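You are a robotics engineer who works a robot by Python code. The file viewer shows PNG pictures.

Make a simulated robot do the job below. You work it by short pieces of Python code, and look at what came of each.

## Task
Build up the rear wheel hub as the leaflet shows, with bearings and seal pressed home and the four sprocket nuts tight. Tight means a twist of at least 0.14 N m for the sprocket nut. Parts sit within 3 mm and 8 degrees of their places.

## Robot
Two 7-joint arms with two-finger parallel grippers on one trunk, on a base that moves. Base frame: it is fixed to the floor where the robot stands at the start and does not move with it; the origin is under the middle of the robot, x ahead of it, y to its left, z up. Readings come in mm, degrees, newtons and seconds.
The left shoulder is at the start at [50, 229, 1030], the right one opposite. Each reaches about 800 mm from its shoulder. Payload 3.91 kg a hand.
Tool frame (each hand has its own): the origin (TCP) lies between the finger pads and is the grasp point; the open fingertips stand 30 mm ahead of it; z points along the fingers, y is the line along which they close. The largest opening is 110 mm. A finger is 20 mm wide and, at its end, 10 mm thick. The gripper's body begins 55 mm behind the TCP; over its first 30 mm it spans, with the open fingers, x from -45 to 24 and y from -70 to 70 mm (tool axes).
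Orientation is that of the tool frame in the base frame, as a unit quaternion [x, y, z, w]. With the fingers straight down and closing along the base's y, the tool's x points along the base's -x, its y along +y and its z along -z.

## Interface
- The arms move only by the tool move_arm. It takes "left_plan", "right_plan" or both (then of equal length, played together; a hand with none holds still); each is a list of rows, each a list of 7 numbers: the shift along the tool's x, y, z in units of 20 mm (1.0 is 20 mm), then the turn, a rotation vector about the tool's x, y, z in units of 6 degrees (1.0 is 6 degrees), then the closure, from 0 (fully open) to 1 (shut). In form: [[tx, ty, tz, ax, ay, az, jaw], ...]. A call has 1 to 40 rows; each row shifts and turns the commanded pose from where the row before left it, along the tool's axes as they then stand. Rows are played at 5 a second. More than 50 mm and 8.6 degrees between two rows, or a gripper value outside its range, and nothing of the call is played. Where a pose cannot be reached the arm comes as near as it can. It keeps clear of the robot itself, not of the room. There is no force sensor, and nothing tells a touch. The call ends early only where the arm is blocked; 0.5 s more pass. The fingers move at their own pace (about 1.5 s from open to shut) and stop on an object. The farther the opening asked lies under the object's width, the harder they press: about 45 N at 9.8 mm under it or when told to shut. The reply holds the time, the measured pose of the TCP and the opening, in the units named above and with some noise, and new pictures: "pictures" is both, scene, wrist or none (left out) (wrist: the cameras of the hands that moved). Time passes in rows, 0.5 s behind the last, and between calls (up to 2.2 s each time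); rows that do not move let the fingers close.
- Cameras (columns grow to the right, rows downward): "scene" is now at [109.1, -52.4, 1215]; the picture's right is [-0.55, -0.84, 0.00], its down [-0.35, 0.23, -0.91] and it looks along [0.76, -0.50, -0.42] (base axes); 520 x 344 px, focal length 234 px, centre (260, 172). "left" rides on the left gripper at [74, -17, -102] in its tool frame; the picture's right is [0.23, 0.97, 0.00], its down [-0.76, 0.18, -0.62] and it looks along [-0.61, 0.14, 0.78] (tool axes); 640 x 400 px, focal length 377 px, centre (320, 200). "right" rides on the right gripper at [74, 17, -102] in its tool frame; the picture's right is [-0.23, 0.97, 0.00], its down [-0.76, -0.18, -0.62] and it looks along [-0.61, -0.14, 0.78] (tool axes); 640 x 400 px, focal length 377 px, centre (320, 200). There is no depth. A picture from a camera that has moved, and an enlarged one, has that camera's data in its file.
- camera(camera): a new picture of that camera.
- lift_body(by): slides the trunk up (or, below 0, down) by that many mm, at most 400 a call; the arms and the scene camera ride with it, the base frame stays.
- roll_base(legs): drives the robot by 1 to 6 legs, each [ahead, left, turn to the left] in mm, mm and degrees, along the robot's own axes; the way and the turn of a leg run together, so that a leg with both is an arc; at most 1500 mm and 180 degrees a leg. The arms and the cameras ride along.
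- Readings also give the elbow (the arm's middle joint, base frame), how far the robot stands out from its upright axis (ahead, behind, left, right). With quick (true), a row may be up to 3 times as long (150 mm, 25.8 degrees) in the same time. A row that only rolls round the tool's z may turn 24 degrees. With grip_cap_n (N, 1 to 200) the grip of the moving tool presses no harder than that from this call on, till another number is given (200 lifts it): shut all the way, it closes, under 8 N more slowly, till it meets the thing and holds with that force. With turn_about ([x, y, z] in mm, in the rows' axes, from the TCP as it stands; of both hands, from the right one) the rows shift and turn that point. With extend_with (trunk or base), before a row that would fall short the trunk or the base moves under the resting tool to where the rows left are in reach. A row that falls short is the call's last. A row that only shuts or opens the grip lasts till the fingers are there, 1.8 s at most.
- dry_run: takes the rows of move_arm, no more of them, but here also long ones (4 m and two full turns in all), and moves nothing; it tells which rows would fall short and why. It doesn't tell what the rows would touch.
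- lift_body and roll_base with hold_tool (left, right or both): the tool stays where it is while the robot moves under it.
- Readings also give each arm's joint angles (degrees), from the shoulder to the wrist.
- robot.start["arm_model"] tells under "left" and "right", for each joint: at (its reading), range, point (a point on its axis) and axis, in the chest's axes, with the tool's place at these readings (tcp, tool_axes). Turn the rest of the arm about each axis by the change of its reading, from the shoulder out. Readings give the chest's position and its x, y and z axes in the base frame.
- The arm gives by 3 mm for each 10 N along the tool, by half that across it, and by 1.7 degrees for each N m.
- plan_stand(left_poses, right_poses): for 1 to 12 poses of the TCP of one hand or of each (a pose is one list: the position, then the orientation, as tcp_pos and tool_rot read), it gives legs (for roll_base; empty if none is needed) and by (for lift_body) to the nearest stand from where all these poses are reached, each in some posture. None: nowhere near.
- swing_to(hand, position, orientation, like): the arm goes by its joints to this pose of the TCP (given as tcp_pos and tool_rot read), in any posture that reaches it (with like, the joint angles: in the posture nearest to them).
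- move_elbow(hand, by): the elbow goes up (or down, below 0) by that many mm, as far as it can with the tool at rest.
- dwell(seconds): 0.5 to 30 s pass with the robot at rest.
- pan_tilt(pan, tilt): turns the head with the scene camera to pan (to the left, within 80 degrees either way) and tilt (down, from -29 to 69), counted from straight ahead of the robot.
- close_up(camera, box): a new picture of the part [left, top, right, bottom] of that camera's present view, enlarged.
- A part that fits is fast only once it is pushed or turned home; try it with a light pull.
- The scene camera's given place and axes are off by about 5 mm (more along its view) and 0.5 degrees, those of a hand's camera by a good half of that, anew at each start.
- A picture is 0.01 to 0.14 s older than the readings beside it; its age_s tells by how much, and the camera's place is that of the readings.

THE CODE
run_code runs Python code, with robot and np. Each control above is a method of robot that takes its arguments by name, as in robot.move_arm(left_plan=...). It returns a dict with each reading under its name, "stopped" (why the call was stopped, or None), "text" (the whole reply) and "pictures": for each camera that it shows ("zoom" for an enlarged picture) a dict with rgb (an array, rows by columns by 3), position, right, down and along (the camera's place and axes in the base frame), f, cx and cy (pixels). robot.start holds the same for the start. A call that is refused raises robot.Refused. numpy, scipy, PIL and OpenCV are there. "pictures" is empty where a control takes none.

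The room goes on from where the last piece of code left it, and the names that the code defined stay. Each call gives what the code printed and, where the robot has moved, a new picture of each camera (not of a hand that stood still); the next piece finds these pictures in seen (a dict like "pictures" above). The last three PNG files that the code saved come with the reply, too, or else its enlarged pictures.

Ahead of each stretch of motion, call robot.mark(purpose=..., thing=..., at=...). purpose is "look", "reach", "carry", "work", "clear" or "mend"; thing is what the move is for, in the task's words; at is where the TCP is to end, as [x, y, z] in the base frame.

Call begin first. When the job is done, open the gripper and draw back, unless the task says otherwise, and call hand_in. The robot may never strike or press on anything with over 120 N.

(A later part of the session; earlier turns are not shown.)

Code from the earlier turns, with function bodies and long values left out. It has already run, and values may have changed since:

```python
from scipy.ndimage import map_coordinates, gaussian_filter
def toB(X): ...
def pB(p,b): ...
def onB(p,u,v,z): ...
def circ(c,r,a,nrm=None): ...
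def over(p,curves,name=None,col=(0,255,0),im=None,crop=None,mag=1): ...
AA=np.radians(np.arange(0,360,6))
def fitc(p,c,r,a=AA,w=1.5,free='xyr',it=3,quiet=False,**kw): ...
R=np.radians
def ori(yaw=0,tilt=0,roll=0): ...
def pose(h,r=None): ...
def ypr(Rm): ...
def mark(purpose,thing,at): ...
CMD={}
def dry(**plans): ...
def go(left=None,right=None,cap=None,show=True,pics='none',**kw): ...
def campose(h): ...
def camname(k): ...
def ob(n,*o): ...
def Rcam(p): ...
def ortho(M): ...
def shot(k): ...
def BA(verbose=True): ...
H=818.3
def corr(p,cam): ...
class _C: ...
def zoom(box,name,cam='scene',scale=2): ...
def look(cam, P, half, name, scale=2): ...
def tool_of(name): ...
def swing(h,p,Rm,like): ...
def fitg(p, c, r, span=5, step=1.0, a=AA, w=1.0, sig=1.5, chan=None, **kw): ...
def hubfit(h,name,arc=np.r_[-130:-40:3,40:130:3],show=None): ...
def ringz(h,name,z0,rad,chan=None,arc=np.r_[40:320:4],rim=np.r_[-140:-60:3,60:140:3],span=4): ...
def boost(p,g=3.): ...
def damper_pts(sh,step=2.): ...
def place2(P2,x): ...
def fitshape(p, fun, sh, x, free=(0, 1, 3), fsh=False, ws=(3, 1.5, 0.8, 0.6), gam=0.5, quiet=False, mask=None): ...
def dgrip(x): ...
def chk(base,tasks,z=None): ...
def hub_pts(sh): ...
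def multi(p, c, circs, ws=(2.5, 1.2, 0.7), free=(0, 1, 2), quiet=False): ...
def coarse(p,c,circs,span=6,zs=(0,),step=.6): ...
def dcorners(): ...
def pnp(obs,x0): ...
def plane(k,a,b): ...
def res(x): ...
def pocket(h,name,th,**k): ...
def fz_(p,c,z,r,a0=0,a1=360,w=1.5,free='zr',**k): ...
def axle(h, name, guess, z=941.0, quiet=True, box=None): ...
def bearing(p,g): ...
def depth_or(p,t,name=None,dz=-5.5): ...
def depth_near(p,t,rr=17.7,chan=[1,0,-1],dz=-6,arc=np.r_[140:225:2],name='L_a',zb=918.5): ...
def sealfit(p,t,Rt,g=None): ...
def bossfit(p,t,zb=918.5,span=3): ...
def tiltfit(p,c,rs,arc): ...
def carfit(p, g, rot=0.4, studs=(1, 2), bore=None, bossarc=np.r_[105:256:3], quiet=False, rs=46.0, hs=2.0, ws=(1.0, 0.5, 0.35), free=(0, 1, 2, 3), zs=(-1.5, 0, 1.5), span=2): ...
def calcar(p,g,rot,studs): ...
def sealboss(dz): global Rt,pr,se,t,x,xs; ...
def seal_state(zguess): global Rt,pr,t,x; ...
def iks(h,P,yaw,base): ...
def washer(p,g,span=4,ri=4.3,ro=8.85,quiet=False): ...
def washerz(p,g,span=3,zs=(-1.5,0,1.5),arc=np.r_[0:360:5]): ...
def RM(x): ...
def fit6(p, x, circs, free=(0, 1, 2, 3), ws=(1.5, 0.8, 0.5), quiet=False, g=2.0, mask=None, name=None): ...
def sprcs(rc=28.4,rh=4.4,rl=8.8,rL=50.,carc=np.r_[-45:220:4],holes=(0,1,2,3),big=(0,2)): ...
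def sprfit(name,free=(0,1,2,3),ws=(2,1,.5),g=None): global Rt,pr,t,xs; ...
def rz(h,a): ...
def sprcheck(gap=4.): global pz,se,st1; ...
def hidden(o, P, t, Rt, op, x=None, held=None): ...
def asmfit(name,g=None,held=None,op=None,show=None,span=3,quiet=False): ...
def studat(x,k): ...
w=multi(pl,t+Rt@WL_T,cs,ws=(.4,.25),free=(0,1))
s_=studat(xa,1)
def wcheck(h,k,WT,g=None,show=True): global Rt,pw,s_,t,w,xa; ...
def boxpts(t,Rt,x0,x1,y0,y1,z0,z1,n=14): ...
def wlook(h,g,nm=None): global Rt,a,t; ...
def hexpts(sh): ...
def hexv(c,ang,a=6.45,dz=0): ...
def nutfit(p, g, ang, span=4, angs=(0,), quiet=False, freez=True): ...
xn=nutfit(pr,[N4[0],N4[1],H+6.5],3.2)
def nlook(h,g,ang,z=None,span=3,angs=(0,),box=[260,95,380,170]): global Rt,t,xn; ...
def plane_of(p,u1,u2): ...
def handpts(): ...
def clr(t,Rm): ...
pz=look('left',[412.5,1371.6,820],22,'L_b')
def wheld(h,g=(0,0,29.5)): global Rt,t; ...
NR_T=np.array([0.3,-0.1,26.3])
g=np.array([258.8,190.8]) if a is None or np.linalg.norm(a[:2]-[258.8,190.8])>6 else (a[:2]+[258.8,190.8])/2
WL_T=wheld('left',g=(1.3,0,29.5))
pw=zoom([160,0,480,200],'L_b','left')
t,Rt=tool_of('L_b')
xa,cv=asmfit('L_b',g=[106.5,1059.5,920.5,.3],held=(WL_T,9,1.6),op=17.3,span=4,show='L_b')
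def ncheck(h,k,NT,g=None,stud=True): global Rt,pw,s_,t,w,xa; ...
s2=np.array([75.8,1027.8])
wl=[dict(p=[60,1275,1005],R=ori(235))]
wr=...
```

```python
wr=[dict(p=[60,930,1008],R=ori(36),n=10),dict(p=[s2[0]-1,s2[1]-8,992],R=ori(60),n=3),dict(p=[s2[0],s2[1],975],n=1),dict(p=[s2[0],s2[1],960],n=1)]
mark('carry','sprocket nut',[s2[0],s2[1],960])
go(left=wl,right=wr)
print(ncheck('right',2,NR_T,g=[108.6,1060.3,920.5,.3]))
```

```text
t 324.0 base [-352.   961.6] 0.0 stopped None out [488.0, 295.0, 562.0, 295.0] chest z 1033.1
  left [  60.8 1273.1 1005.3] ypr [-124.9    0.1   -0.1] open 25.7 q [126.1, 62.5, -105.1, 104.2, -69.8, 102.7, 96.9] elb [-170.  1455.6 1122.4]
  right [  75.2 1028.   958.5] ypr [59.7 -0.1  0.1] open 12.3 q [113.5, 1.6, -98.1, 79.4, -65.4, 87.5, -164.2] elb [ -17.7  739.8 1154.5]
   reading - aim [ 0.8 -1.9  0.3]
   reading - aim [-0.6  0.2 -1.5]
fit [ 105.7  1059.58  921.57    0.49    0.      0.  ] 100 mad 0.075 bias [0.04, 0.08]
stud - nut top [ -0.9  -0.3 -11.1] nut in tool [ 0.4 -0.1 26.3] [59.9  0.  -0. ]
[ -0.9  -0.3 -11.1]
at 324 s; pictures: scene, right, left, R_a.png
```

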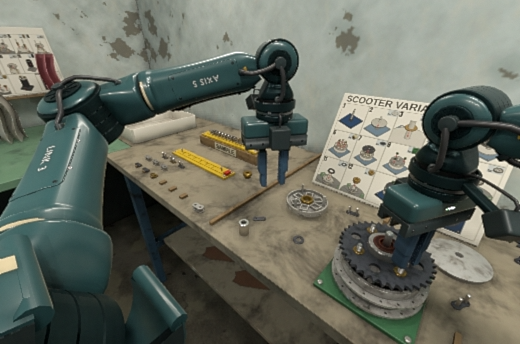

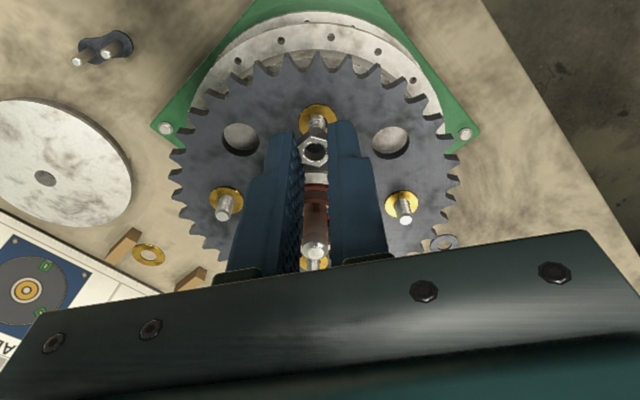

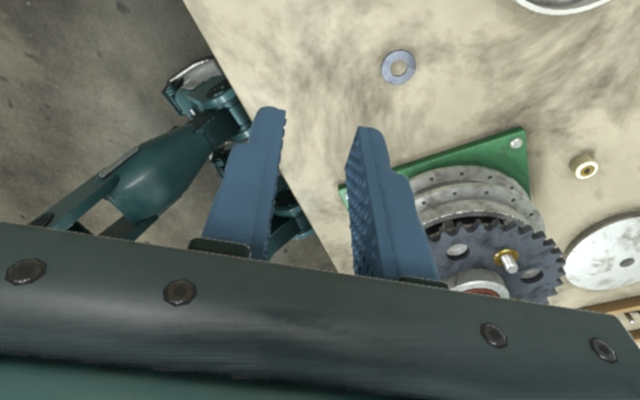

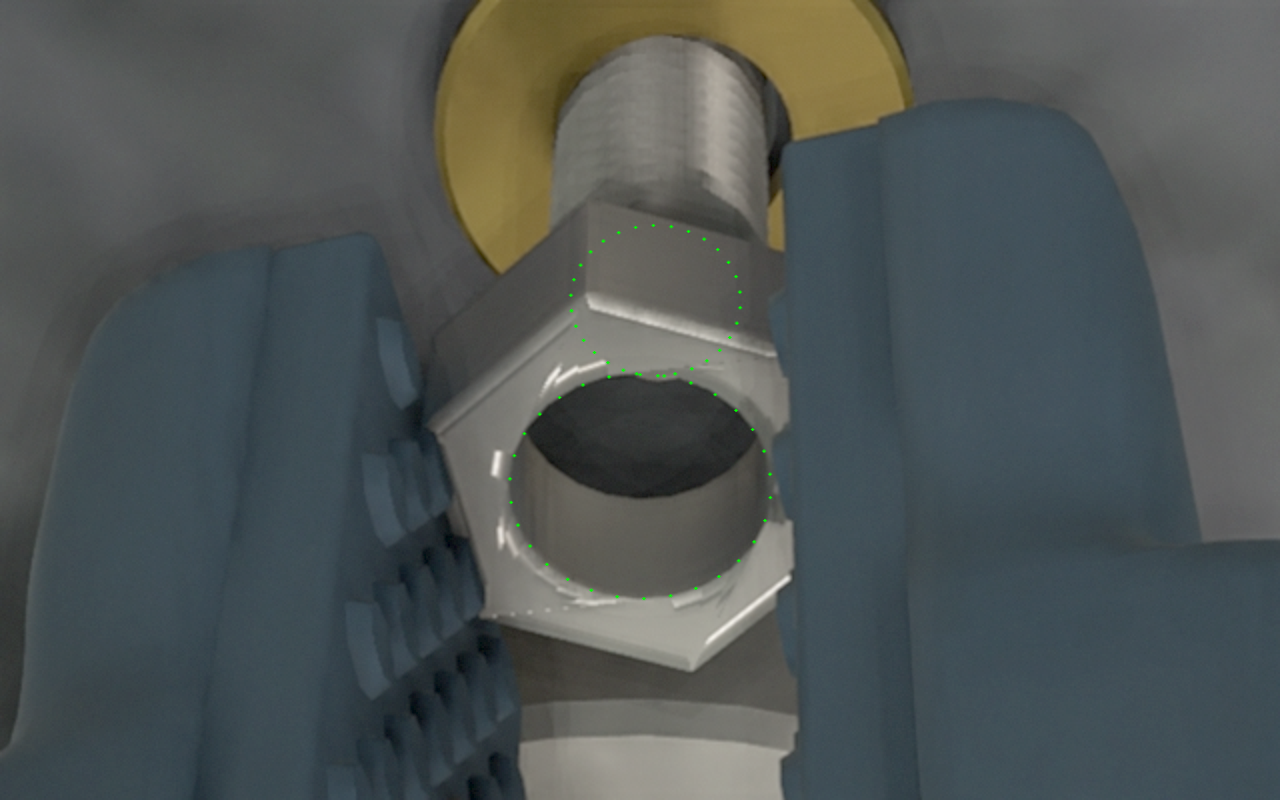

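```python
p=zoom([118,235,182,275],'R_w','right')
g=onB(p,[p['rgb'].shape[1]*(149-118)/64,p['rgb'].shape[0]*(255-235)/40],H+1.6); print(g)
for r0 in (5,6,7,8,9,10,11,12,13,14):
    try: fitc(p,g,r0,free='xyr',w=1.)
    except Exception as e: print(e)
```

```text
Traceback (most recent call last):
  File "code220", line 2, in <module>
    g=onB(p,[p['rgb'].shape[1]*(149-118)/64,p['rgb'].shape[0]*(255-235)/40],H+1.6); print(g)
TypeError: onB() missing 1 required positional argument: 'z'
at 324 s; pictures: R_w.png
```

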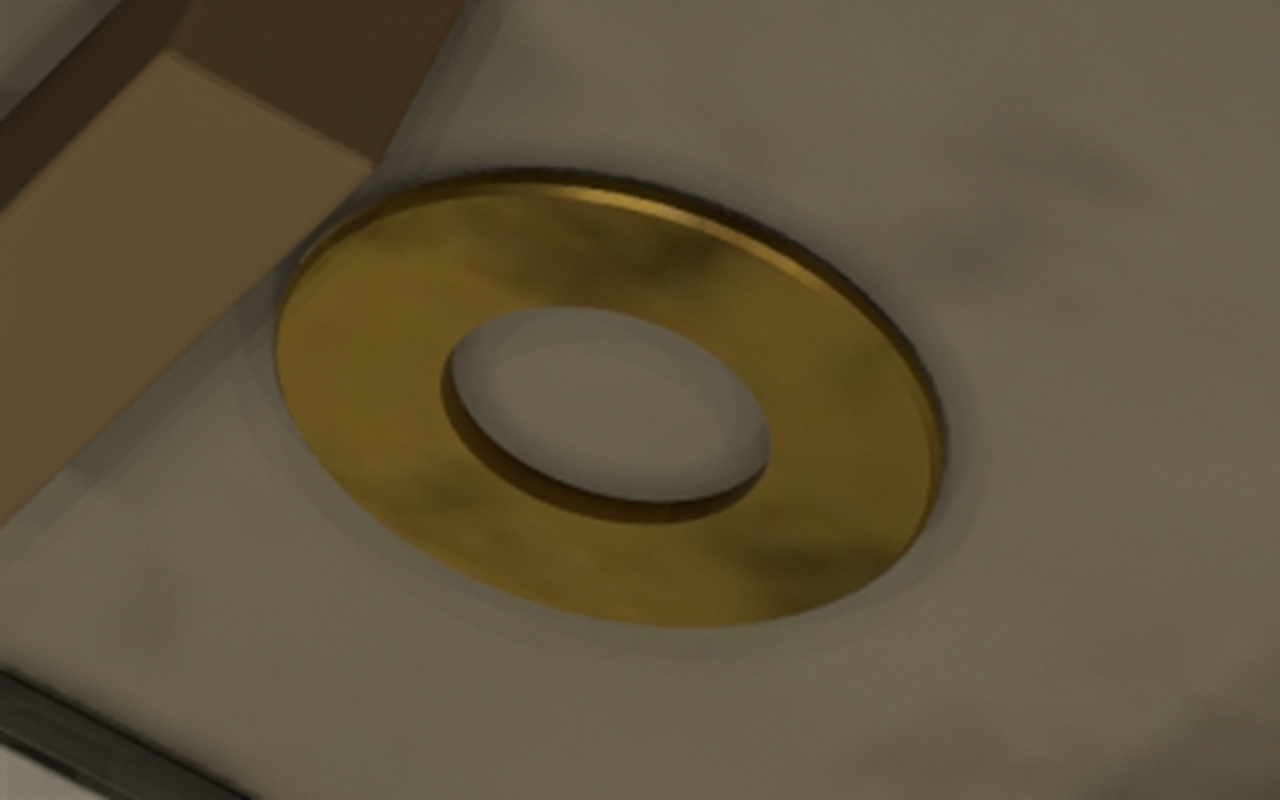

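```python
P=np.array([onB(p,u,v,H+1.6) for u,v in [(278,355),(945,455),(690,627),(540,175),(360,520),(830,280)]])
A=np.c_[2*P[:,:2],np.ones(len(P))]; c=np.linalg.lstsq(A,(P[:,:2]**2).sum(1),rcond=None)[0]; print(c[:2],2*np.sqrt(c[2]+c[0]**2+c[1]**2))
```

```text
[ 312.6 1050.8] 30.485068504190547
at 324 s; pictures: none, as the robot has not moved
```

```python
NR_T=np.array([0.4,-0.1,26.3])
go(right=[dict(d=[-.75,-.25,-3.2],n=1)])
print(ncheck('right',2,NR_T))
```

```text
t 324.4 base [-352.   961.6] 0.0 stopped None out [488.0, 295.0, 562.0, 295.0] chest z 1033.1
  right [  76.3 1028.   956.8] ypr [59.7 -0.2  0.1] open 12.3 q [113.3, 1.6, -98.2, 79.5, -65.6, 87.4, -164.1] elb [ -14.7  742.2 1150.9]
   reading - aim [1.3 0.4 0. ]
fit [ 106.84 1061.35  921.34    0.46    0.      0.  ] 99 mad 0.075 bias [0.03, 0.07]
stud - nut top [-0.9 -0.  -9.8] nut in tool [ 0.4 -0.1 26.3] [59.8 -0.1  0. ]
[-0.9 -0.  -9.8]
at 324 s; pictures: scene, R_a.png
```

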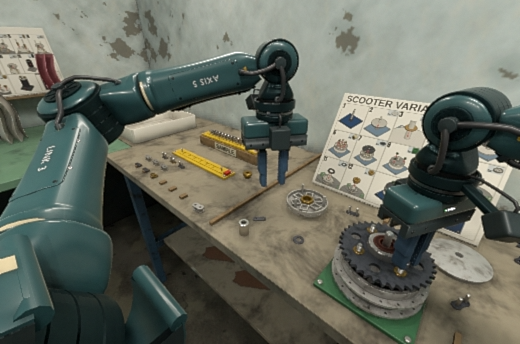

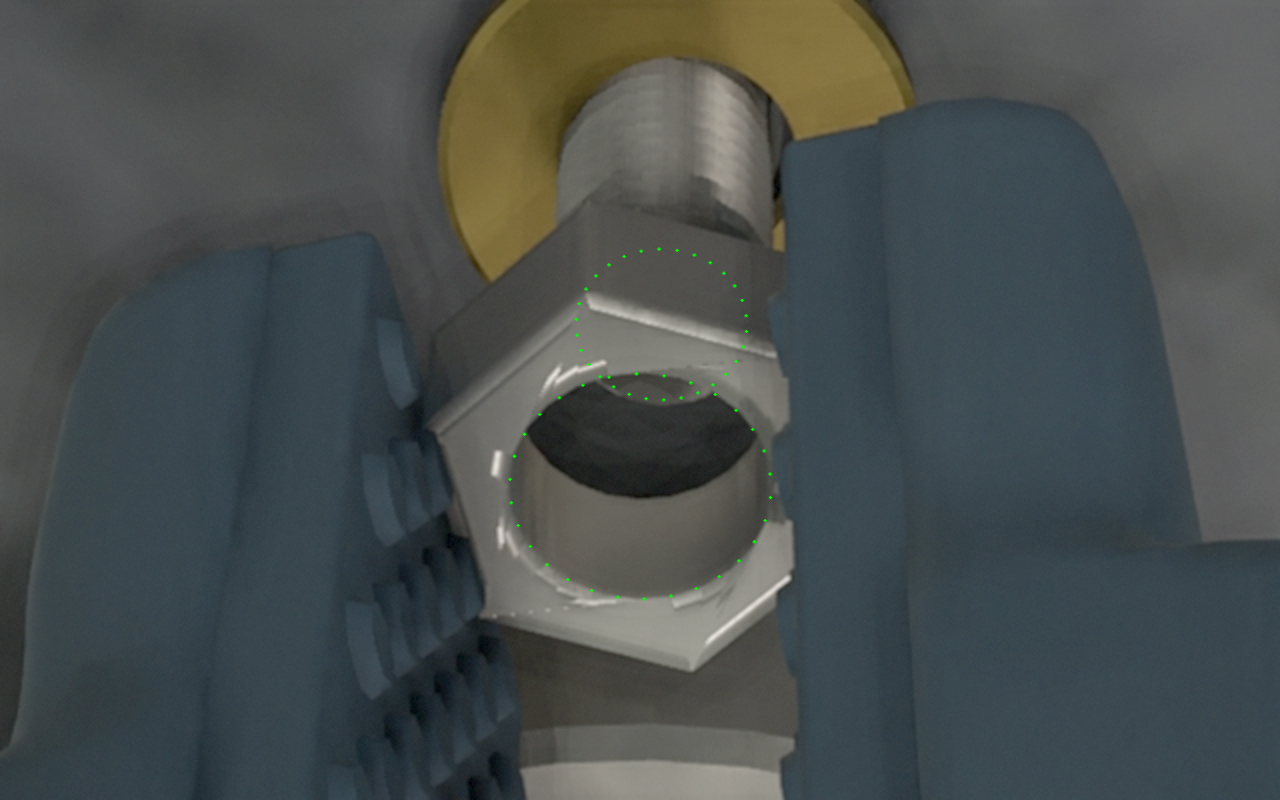

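```python
go(right=[dict(d=[-.8,0,-2],n=1),dict(d=[0,0,-4.5],n=2)])
print(ncheck('right',2,NR_T))
look('scene',[76,1028,915],30,'S_a')
```

```text
t 325.5 base [-352.   961.6] 0.0 stopped None out [487.0, 295.0, 562.0, 295.0] chest z 1033.1
  right [  75.9 1028.8  951.3] ypr [59.7 -0.2  0.1] open 12.3 q [112.8, 1.6, -98.5, 80.1, -66.0, 86.8, -163.7] elb [ -13.9  740.6 1150.5]
   reading - aim [1.7 1.3 1. ]
fit [ 107.24 1060.1   921.22    0.33    0.      0.  ] 84 mad 0.056 bias [0.04, 0.05]
stud - nut top [-0.1 -0.4 -3.5] nut in tool [ 0.4 -0.1 26.3] [59.8 -0.1  0.1]
[-0.1 -0.4 -3.6]
at 325 s; pictures: scene, right, R_a.png, S_a.png
```

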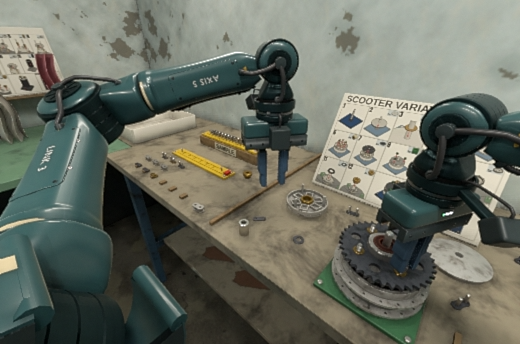

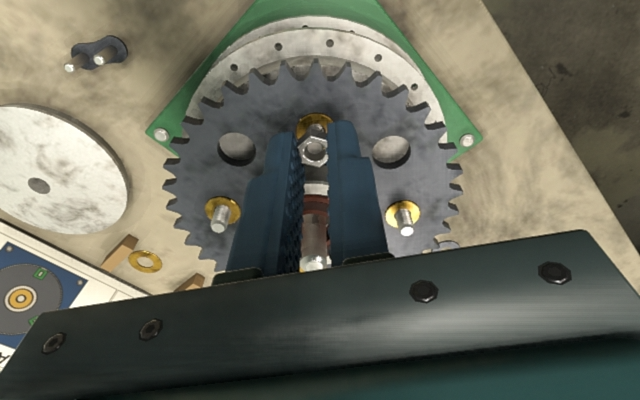

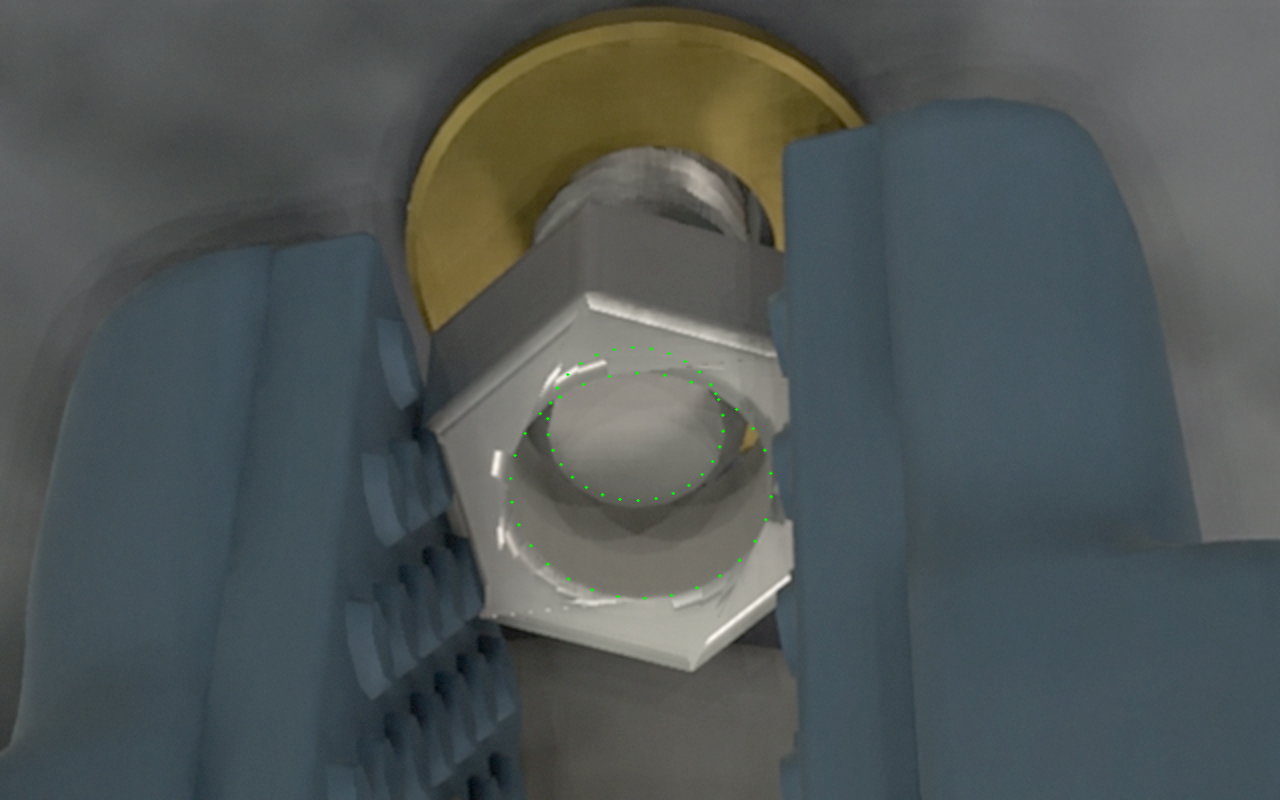

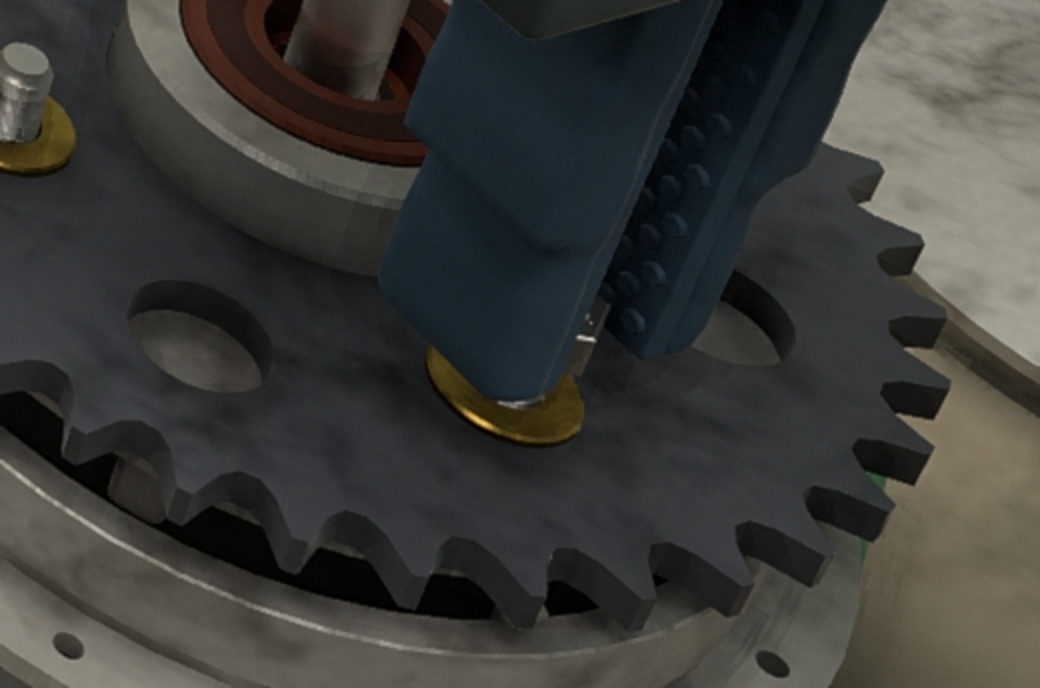

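```python
go(right=[dict(d=[0,-.2,-7],n=3)])
print(ncheck('right',2,NR_T))
```

```text
t 326.7 base [-352.   961.6] 0.0 stopped None out [487.0, 295.0, 562.0, 295.0] chest z 1033.1
  right [  75.1 1027.9  946.2] ypr [60.2 -0.   0. ] open 12.3 q [112.3, 1.6, -98.7, 80.4, -66.6, 86.3, -163.9] elb [ -13.1  739.1 1146.6]
   reading - aim [0.9 0.6 2.9]
fit [ 106.83 1060.49  921.77    0.18    0.      0.  ] 118 mad 0.097 bias [-0.01, 0.02, 0.06]
stud - nut top [-0.3 -0.4  1.4] nut in tool [ 0.4 -0.1 26.3] [60.2  0.1 -0. ]
[-0.3 -0.4  1.4]
at 327 s; pictures: scene, right, R_a.png
```

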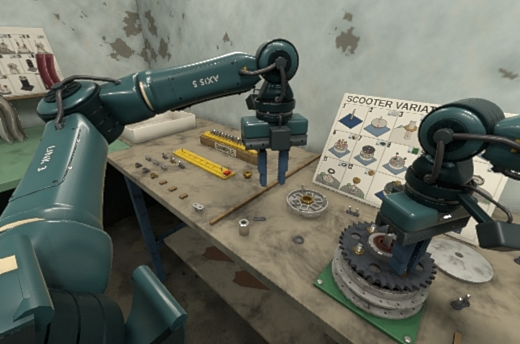

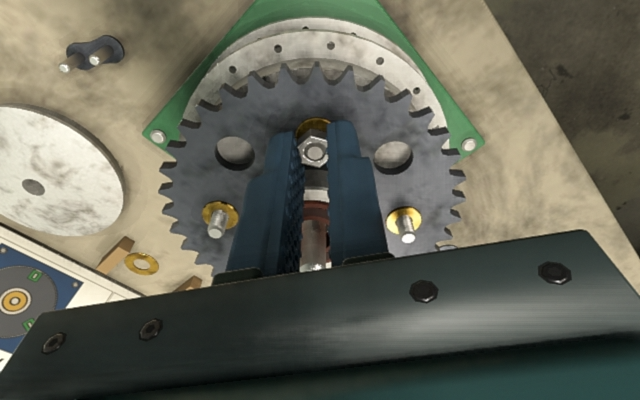

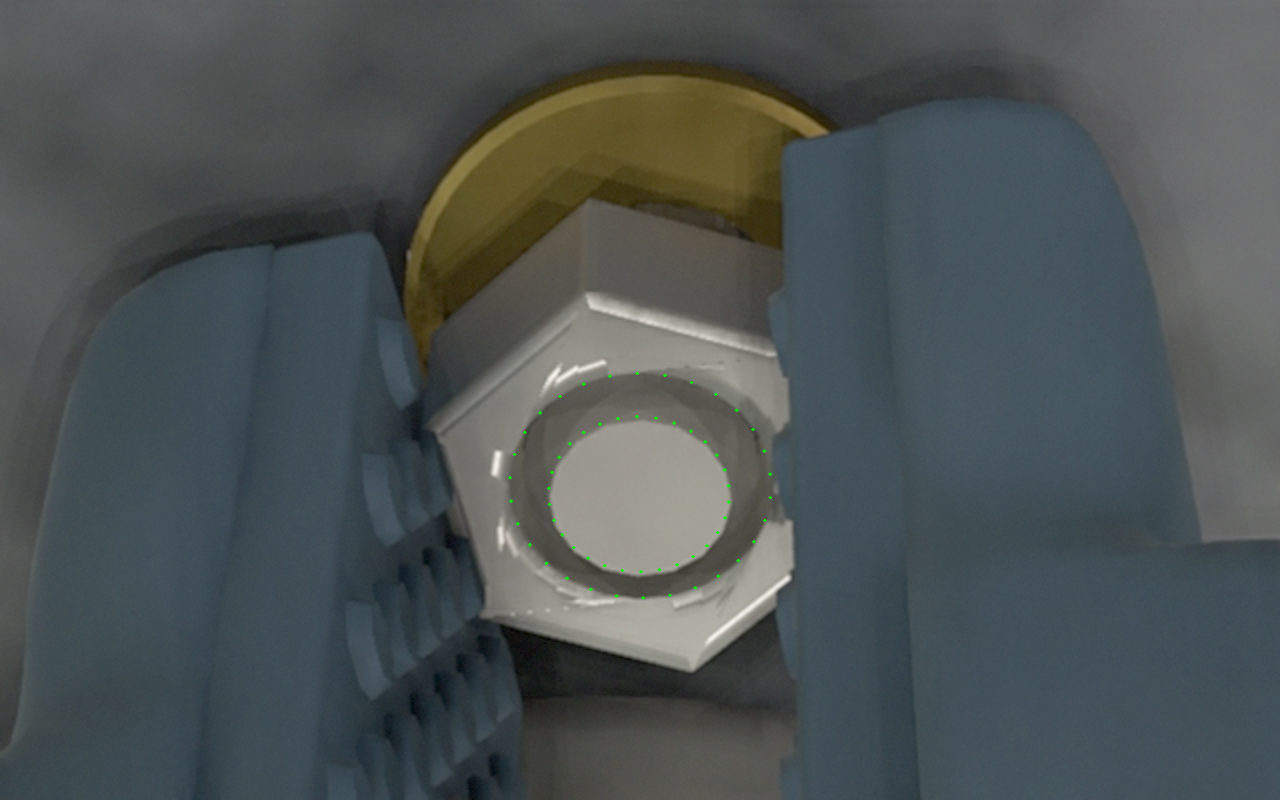

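```python
mark('work','sprocket nut',CMD['right'][0])
go(right=[dict(spin=105,n=5)],cap=200)
print(ncheck('right',2,NR_T))
look('scene',[76,1028,915],30,'S_a')
```

```text
t 328.1 base [-352.   961.6] 0.0 stopped None out [482.0, 295.0, 562.0, 295.0] chest z 1033.6
  right [  74.3 1028.2  945.8] ypr [-44.7   0.1   0.2] open 12.2 q [122.6, -1.1, -111.8, 80.8, -53.2, 76.5, -64.2] elb [ -35.3  755.2 1191.9]
   reading - aim [0.1 0.8 2.5]
fit [ 109.49 1060.12  922.31   -0.87    0.      0.  ] 253 mad 0.050 bias [-0.02, -0.04, 0.05, -0.05, 0.14, 0.03]
stud - nut top [ 0.5 -0.5  1.7] nut in tool [ 0.  -0.1 26.3] [-44.7   0.1  -0.1]
[ 0.5 -0.5  1.7]
at 328 s; pictures: scene, right, R_a.png, S_a.png
```

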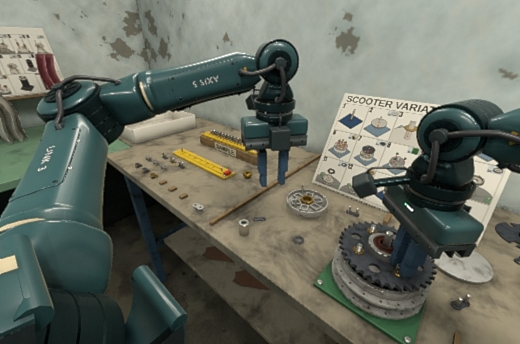

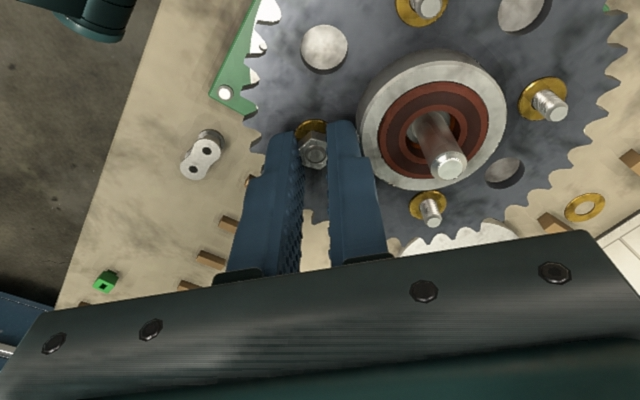

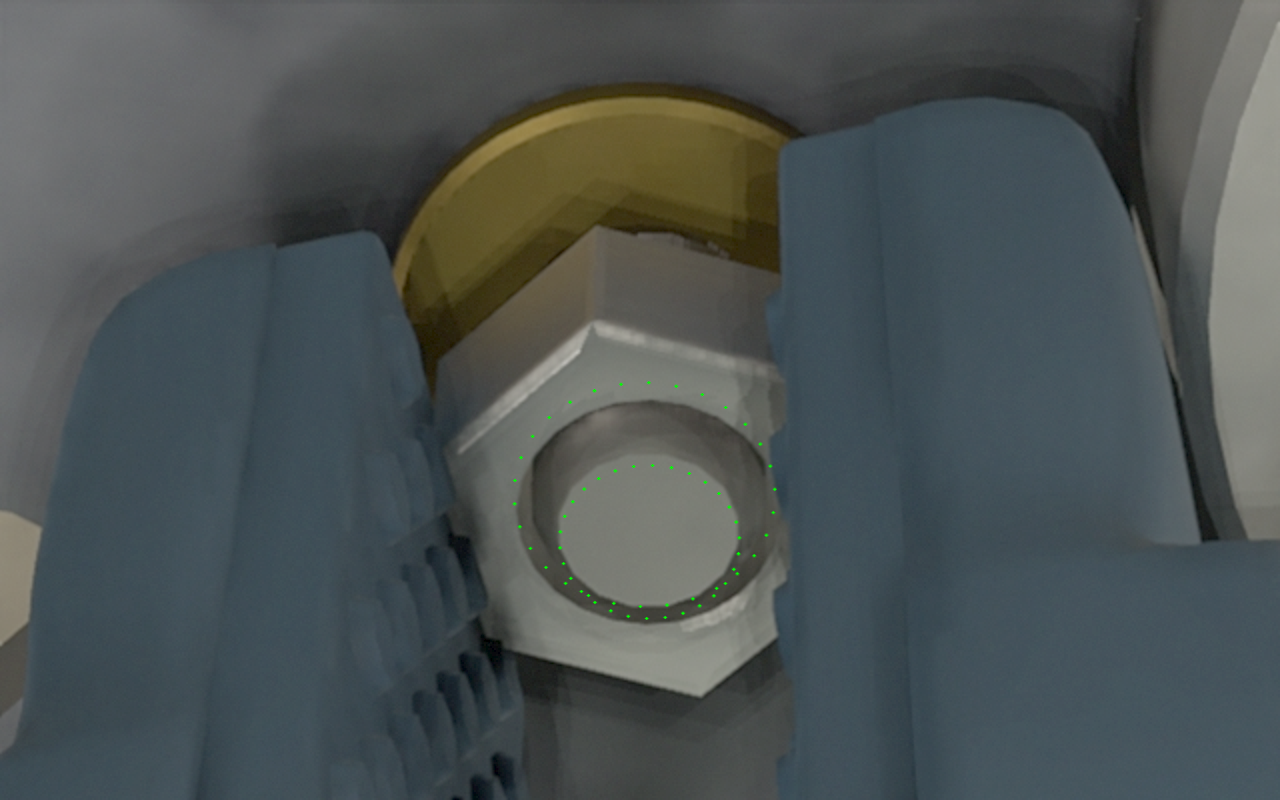

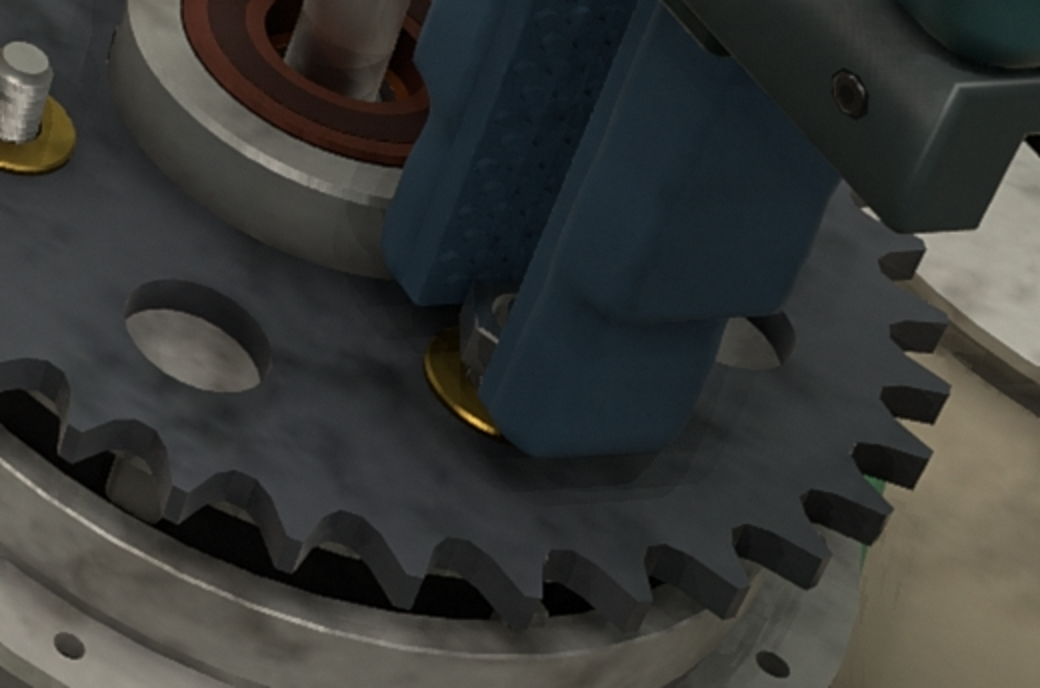

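```python
def nrise(h,g=None,rise=1.5,box=[280,128,350,172],show=True,p=None):
    # nut bore rim and stud top, taken as coaxial: how far the stud stands over the nut's top, and where the nut is in the tool
    global pz,nT
    nm=h[0].upper()+'_a'; pz=zoom(box,nm,h) if p is None else p; t2,R2=tool_of(nm); g=np.array(g if g is not None else (NR_T if h=='right' else NL_T),float)
    img=255*(np.asarray(pz['rgb'])/255.)**.6; q=dict(pz); q['rgb']=img
    sm=gaussian_filter(img.mean(-1),2.5); A=R(np.r_[0:360:5]); best=(-1,)
    def sc(c,r):
        u1=pB(pz,c[:,None]+circ(np.zeros(3),r-.15,A)); u2=pB(pz,c[:,None]+circ(np.zeros(3),r+.15,A))
        return np.sqrt(abs(map_coordinates(sm,[u1[...,1],u1[...,0]],order=1,mode='nearest')-map_coordinates(sm,[u2[...,1],u2[...,0]],order=1,mode='nearest'))).mean(1)
    gx=np.arange(-2.5,2.51,.08); gy=np.arange(-.8,.81,.08); D=np.array([[a,b,0] for a in gx for b in gy]); c0=t2+(g+D)@R2.T
    s1=sc(c0,4.35); rs=np.arange(rise-2.5,rise+2.51,.1); S=np.array([sc(c0+[0,0,r],2.98) for r in rs])
    tot=s1[None]+S; i,j=np.unravel_index(tot.argmax(),tot.shape); c=c0[j]
    cs_=multi(pz,c+[0,0,rs[i]],[(2.98,0,np.r_[0:360:5],None)],ws=(.25,.2),free=(0,1),quiet=True)
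    cn=multi(pz,c,[(4.35,0,np.r_[0:360:5],None)],ws=(.2,.15),free=(0,1),quiet=True)
    o=toB(pz['position']); d=cs_-o; e=(cn-o)[:2]; e/=np.linalg.norm(e); lam=((cn-o)[:2]@e)/(d[:2]@e); ps=o+lam*d
    nT=R2.T@(cn-t2); print('rise %.2f (grid %.1f) side %.2f nut in tool'%(ps[2]-cn[2],rs[i],np.cross(e,(ps-cn)[:2])),nT.round(2),'yaw %.1f'%ypr(R2)[0])
    if show: over(q,[circ(cn,4.35,AA[::2]),circ(cs_,2.98,AA[::2])],nm)
    return ps[2]-cn[2]
nrise('right')
```

```text
rise 1.06 (grid 1.1) side 0.03 nut in tool [-0.7 -0.1 26.3] yaw -44.7
at 328 s; pictures: R_a.png
```

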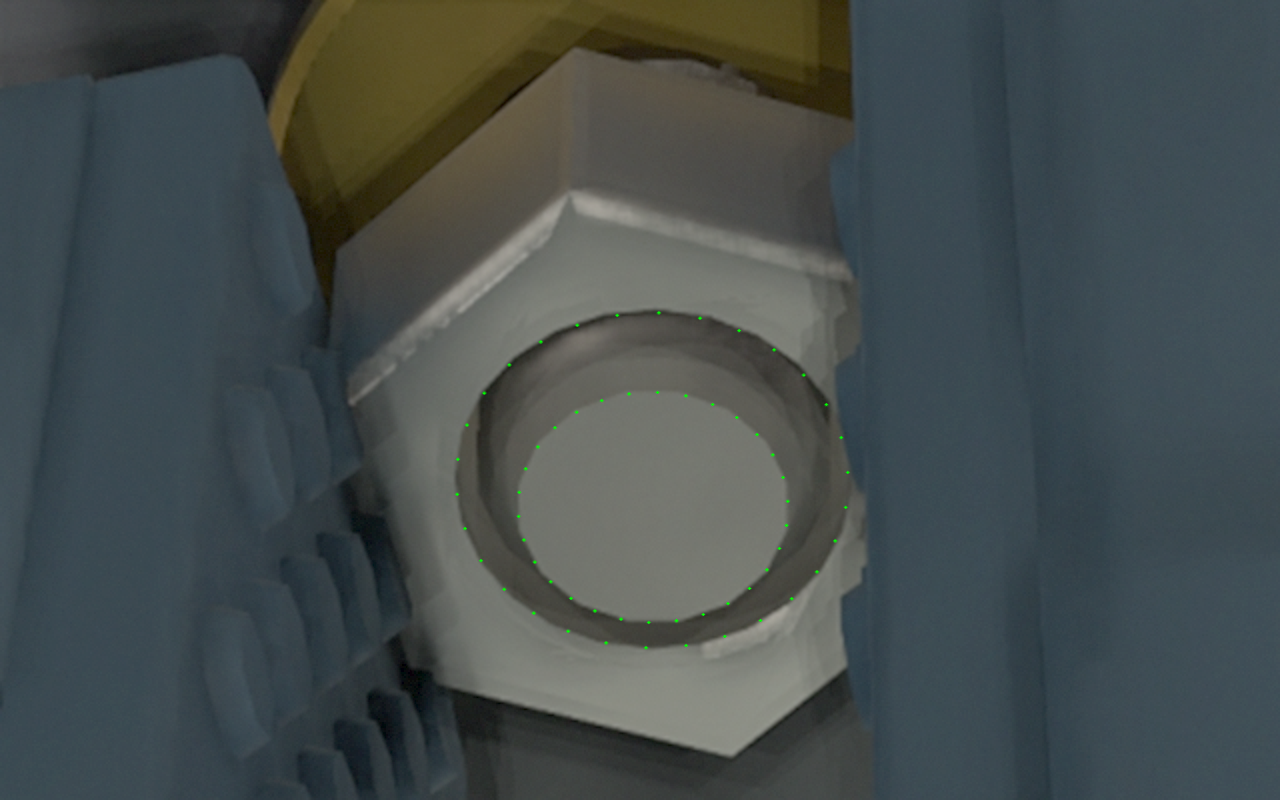

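```python
for a,n in ((228,10),(240,10),(255,11),(270,12)):
    dry(right=[dict(spin=a,n=n)])
print([ (j['range']) for j in robot.start['arm_model']['right']['joints']] if 'joints' in robot.start['arm_model']['right'] else robot.start['arm_model']['right'])
```

```text
10 rows: every row is in reach
10 rows: every row is in reach
11 rows: every row is in reach
12 rows: every row is in reach
{'at': [16.91, 103.21, 16.69, 119.17, -60.51, 111.72, -145.07], 'range': [[-66.0, 170.0], [-23.0, 147.0], [-147.0, 147.0], [2.0, 144.0], [-164.0, 164.0], [-115.0, 115.0], [-172.0, 172.0]], 'point': [[50.0, -164.6, 0.0], [50.0, -229.0, 0.0], [43.8, -319.5, 20.3], [46.1, -529.5, 78.7], [126.2, -494.8, 123.4], [281.6, -386.3, 198.9], [281.6, -386.3, 143.9]], 'axis': [[0.0, -1.0, 0.0], [-0.9568, 0.0, -0.2908], [-0.0665, -0.9735, 0.2186], [-0.5459, 0.2189, 0.8087], [0.7617, 0.5317, 0.3703], [-0.5725, 0.8199, 0.0003], [0.0, 0.0003, -1.0]], 'slides': [False, False, False, False, False, False, False], 'tcp': [281.6, -386.3, 8.9], 'tool_axes': [[-1.0, 0.0001, 0.0], [0.0001, 1.0, 0.0003], [0.0, 0.0003, -1.0]]}
at 328 s; pictures: scene
```

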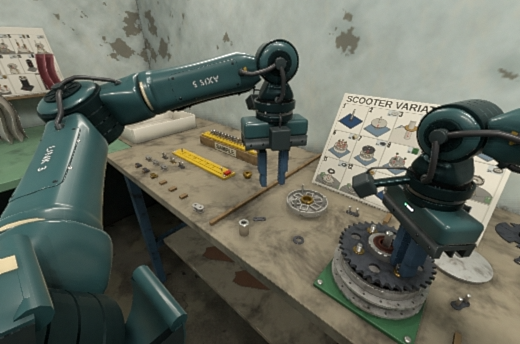

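```python
go(right=[dict(spin=245,n=11)])
nrise('right',g=[-.3,-.1,26.3],rise=2)
pw=zoom([160,0,480,200],'R_b','right'); xa,cv=asmfit('R_b',g=[107,1060,921.5,0],held=(NR_T,7.5,6.5),op=12.6)
print(studat(xa,2)-tool_of('R_b')[0])
```

```text
t 331.0 base [-352.   961.6] 0.0 stopped None out [487.0, 295.0, 562.0, 295.0] chest z 1033.4
  right [  74.9 1028.3  944.5] ypr [69.9  0.4 -0.1] open 12.2 q [138.4, -11.2, -133.1, 80.8, -25.2, 63.9, 165.1] elb [ -91.   805.5 1249. ]
   reading - aim [0.7 0.9 1.2]
rise 2.00 (grid 1.8) side -0.01 nut in tool [ 0.2 -0.1 26.3] yaw 69.9
fit [ 107.75 1060.32  921.43   -0.12    0.      0.  ] 110 mad 0.078 bias [-0.11, -0.0, 0.05]
[ -0.   -0.8 -23.8]
at 331 s; pictures: scene, right, R_a.png, R_b.png
```

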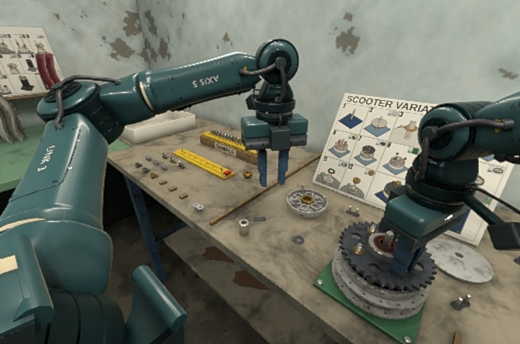

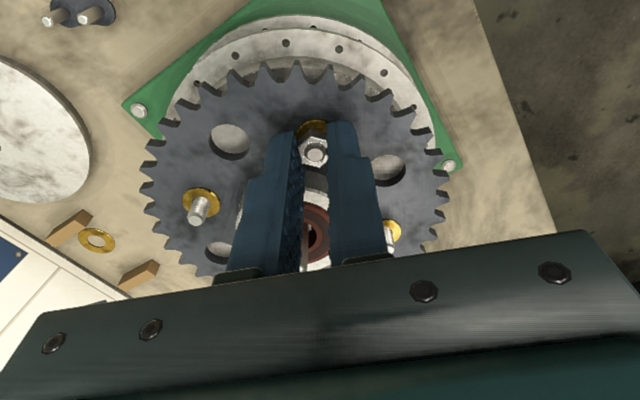

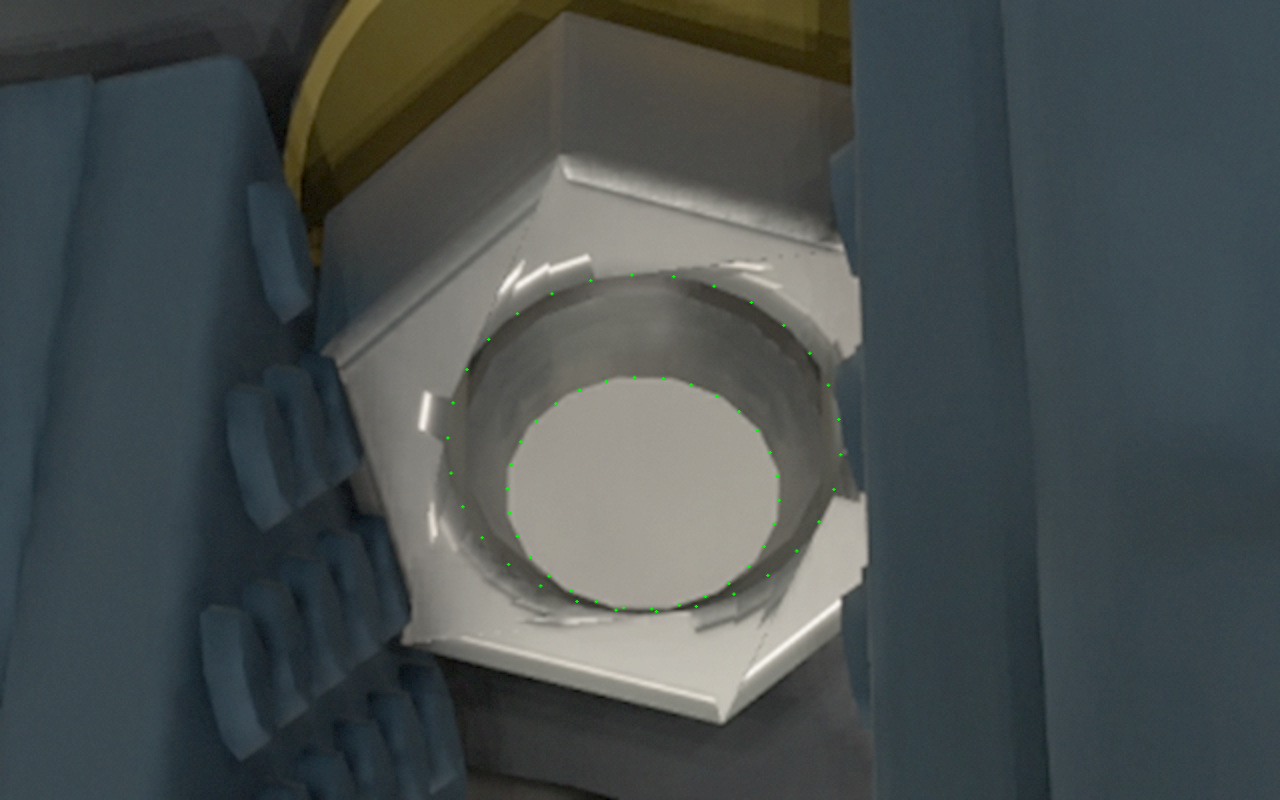

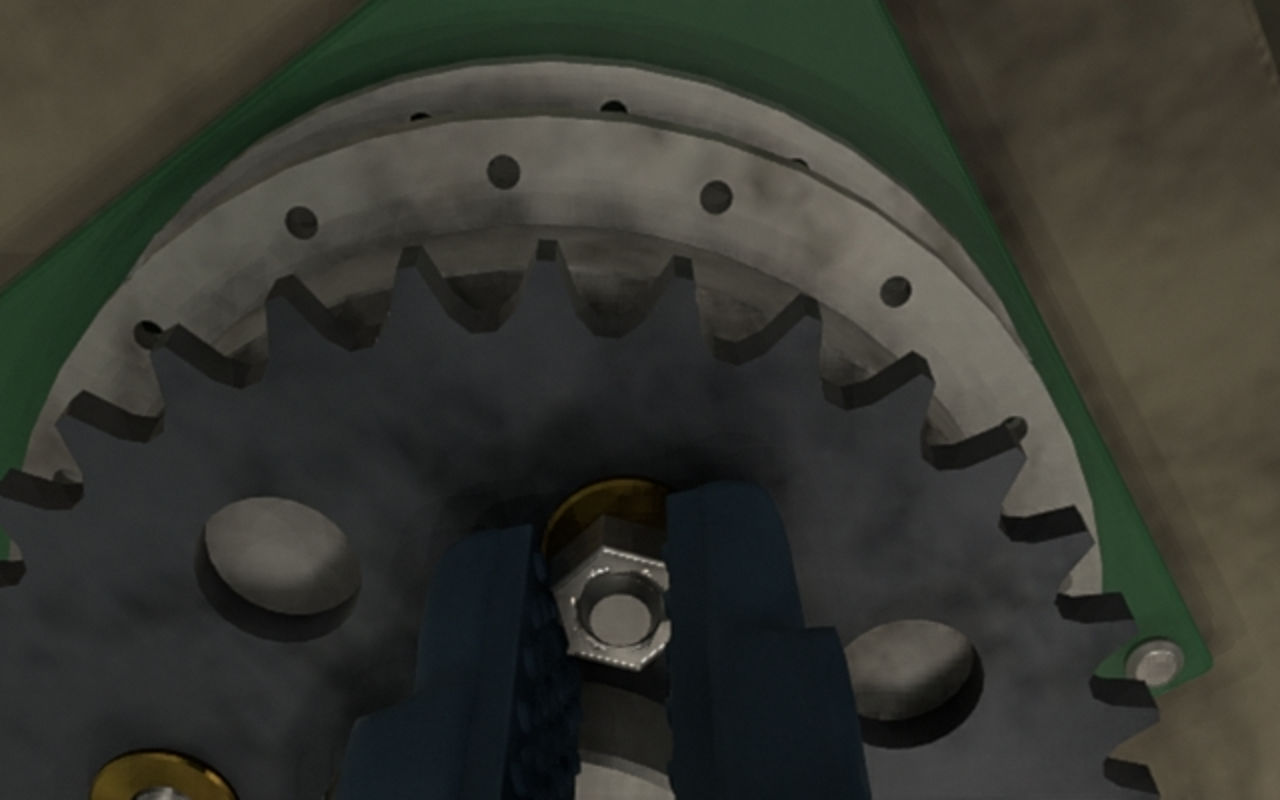

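```python
P0=CMD['right'][0].copy(); print(P0)
go(right=[dict(o=18,n=1),dict(d=[0,0,13],n=1),dict(spin=-300,n=13)])
def nfree(h,ang,gz,show=True):
    # free nut under the open fingers
    global xn,t,Rt
    nm=h[0].upper()+'_a'; p=zoom([270,100,366,160],nm,h); t,Rt=tool_of(nm); g=t+Rt@np.array([0,0,gz])
    xn=nutfit(p,g,ang,span=2.5,angs=(0,)); x2,_=fitshape(p,hexpts,[6.53],xn,free=(0,1,2,3),ws=(.35,.3),quiet=True)
    print('nut - tool',(xn[:3]-t).round(2),'in tool',(Rt.T@(xn[:3]-t)).round(2),'by size',(Rt.T@(x2[:3]-t)).round(2),'turn vs hand %.1f'%((xn[3]-ypr(Rt)[0]-90+30)%60-30))
    if show:
        q=dict(p); q['rgb']=255*(np.asarray(p['rgb'])/255.)**.6; over(q,[hexv(xn[:3],xn[3],6.5),circ(xn[:3],4.35,AA[::2])],nm)
    return xn[:3]-t
pw=zoom([160,0,480,200],'R_b','right'); xa,cv=asmfit('R_b',g=xa[:4],op=18.3); ds=studat(xa,2)-tool_of('R_b')[0]; print('stud - tool',ds)
nfree('right',ypr(pose('right')[1])[0]+90,-ds[2]+2.0)
```

```text
[  74.2 1027.3  943.3]
t 334.7 base [-352.   961.6] 0.0 stopped None out [474.0, 295.0, 562.0, 295.0] chest z 1033.4
  right [  75.1 1027.2  958. ] ypr [10.5 -0.1  0.2] open 18.1 q [107.4, 2.3, -90.6, 80.0, -72.7, 92.9, -112.4] elb [  -4.6  737.2 1127.5]
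   reading - aim [ 0.8 -0.1  1.7]
fit [ 107.58 1060.44  920.45    0.23    0.      0.  ] 187 mad 0.065 bias [-0.0, -0.01, 0.07, 0.03, 0.02, -0.09, -0.01]
stud - tool [ -0.3   0.7 -36.7]
nut [  75.2 1027.8  918.1  100.5] AF if free 13.05 bore [-0. -0.  0.] dia 8.72
nut - tool [ -0.3   0.7 -38.7] in tool [ 0.1  0.6 38.7] by size [ 0.1  0.6 38.9] turn vs hand -0.0
at 335 s; pictures: scene, right, R_b.png, R_a.png
```

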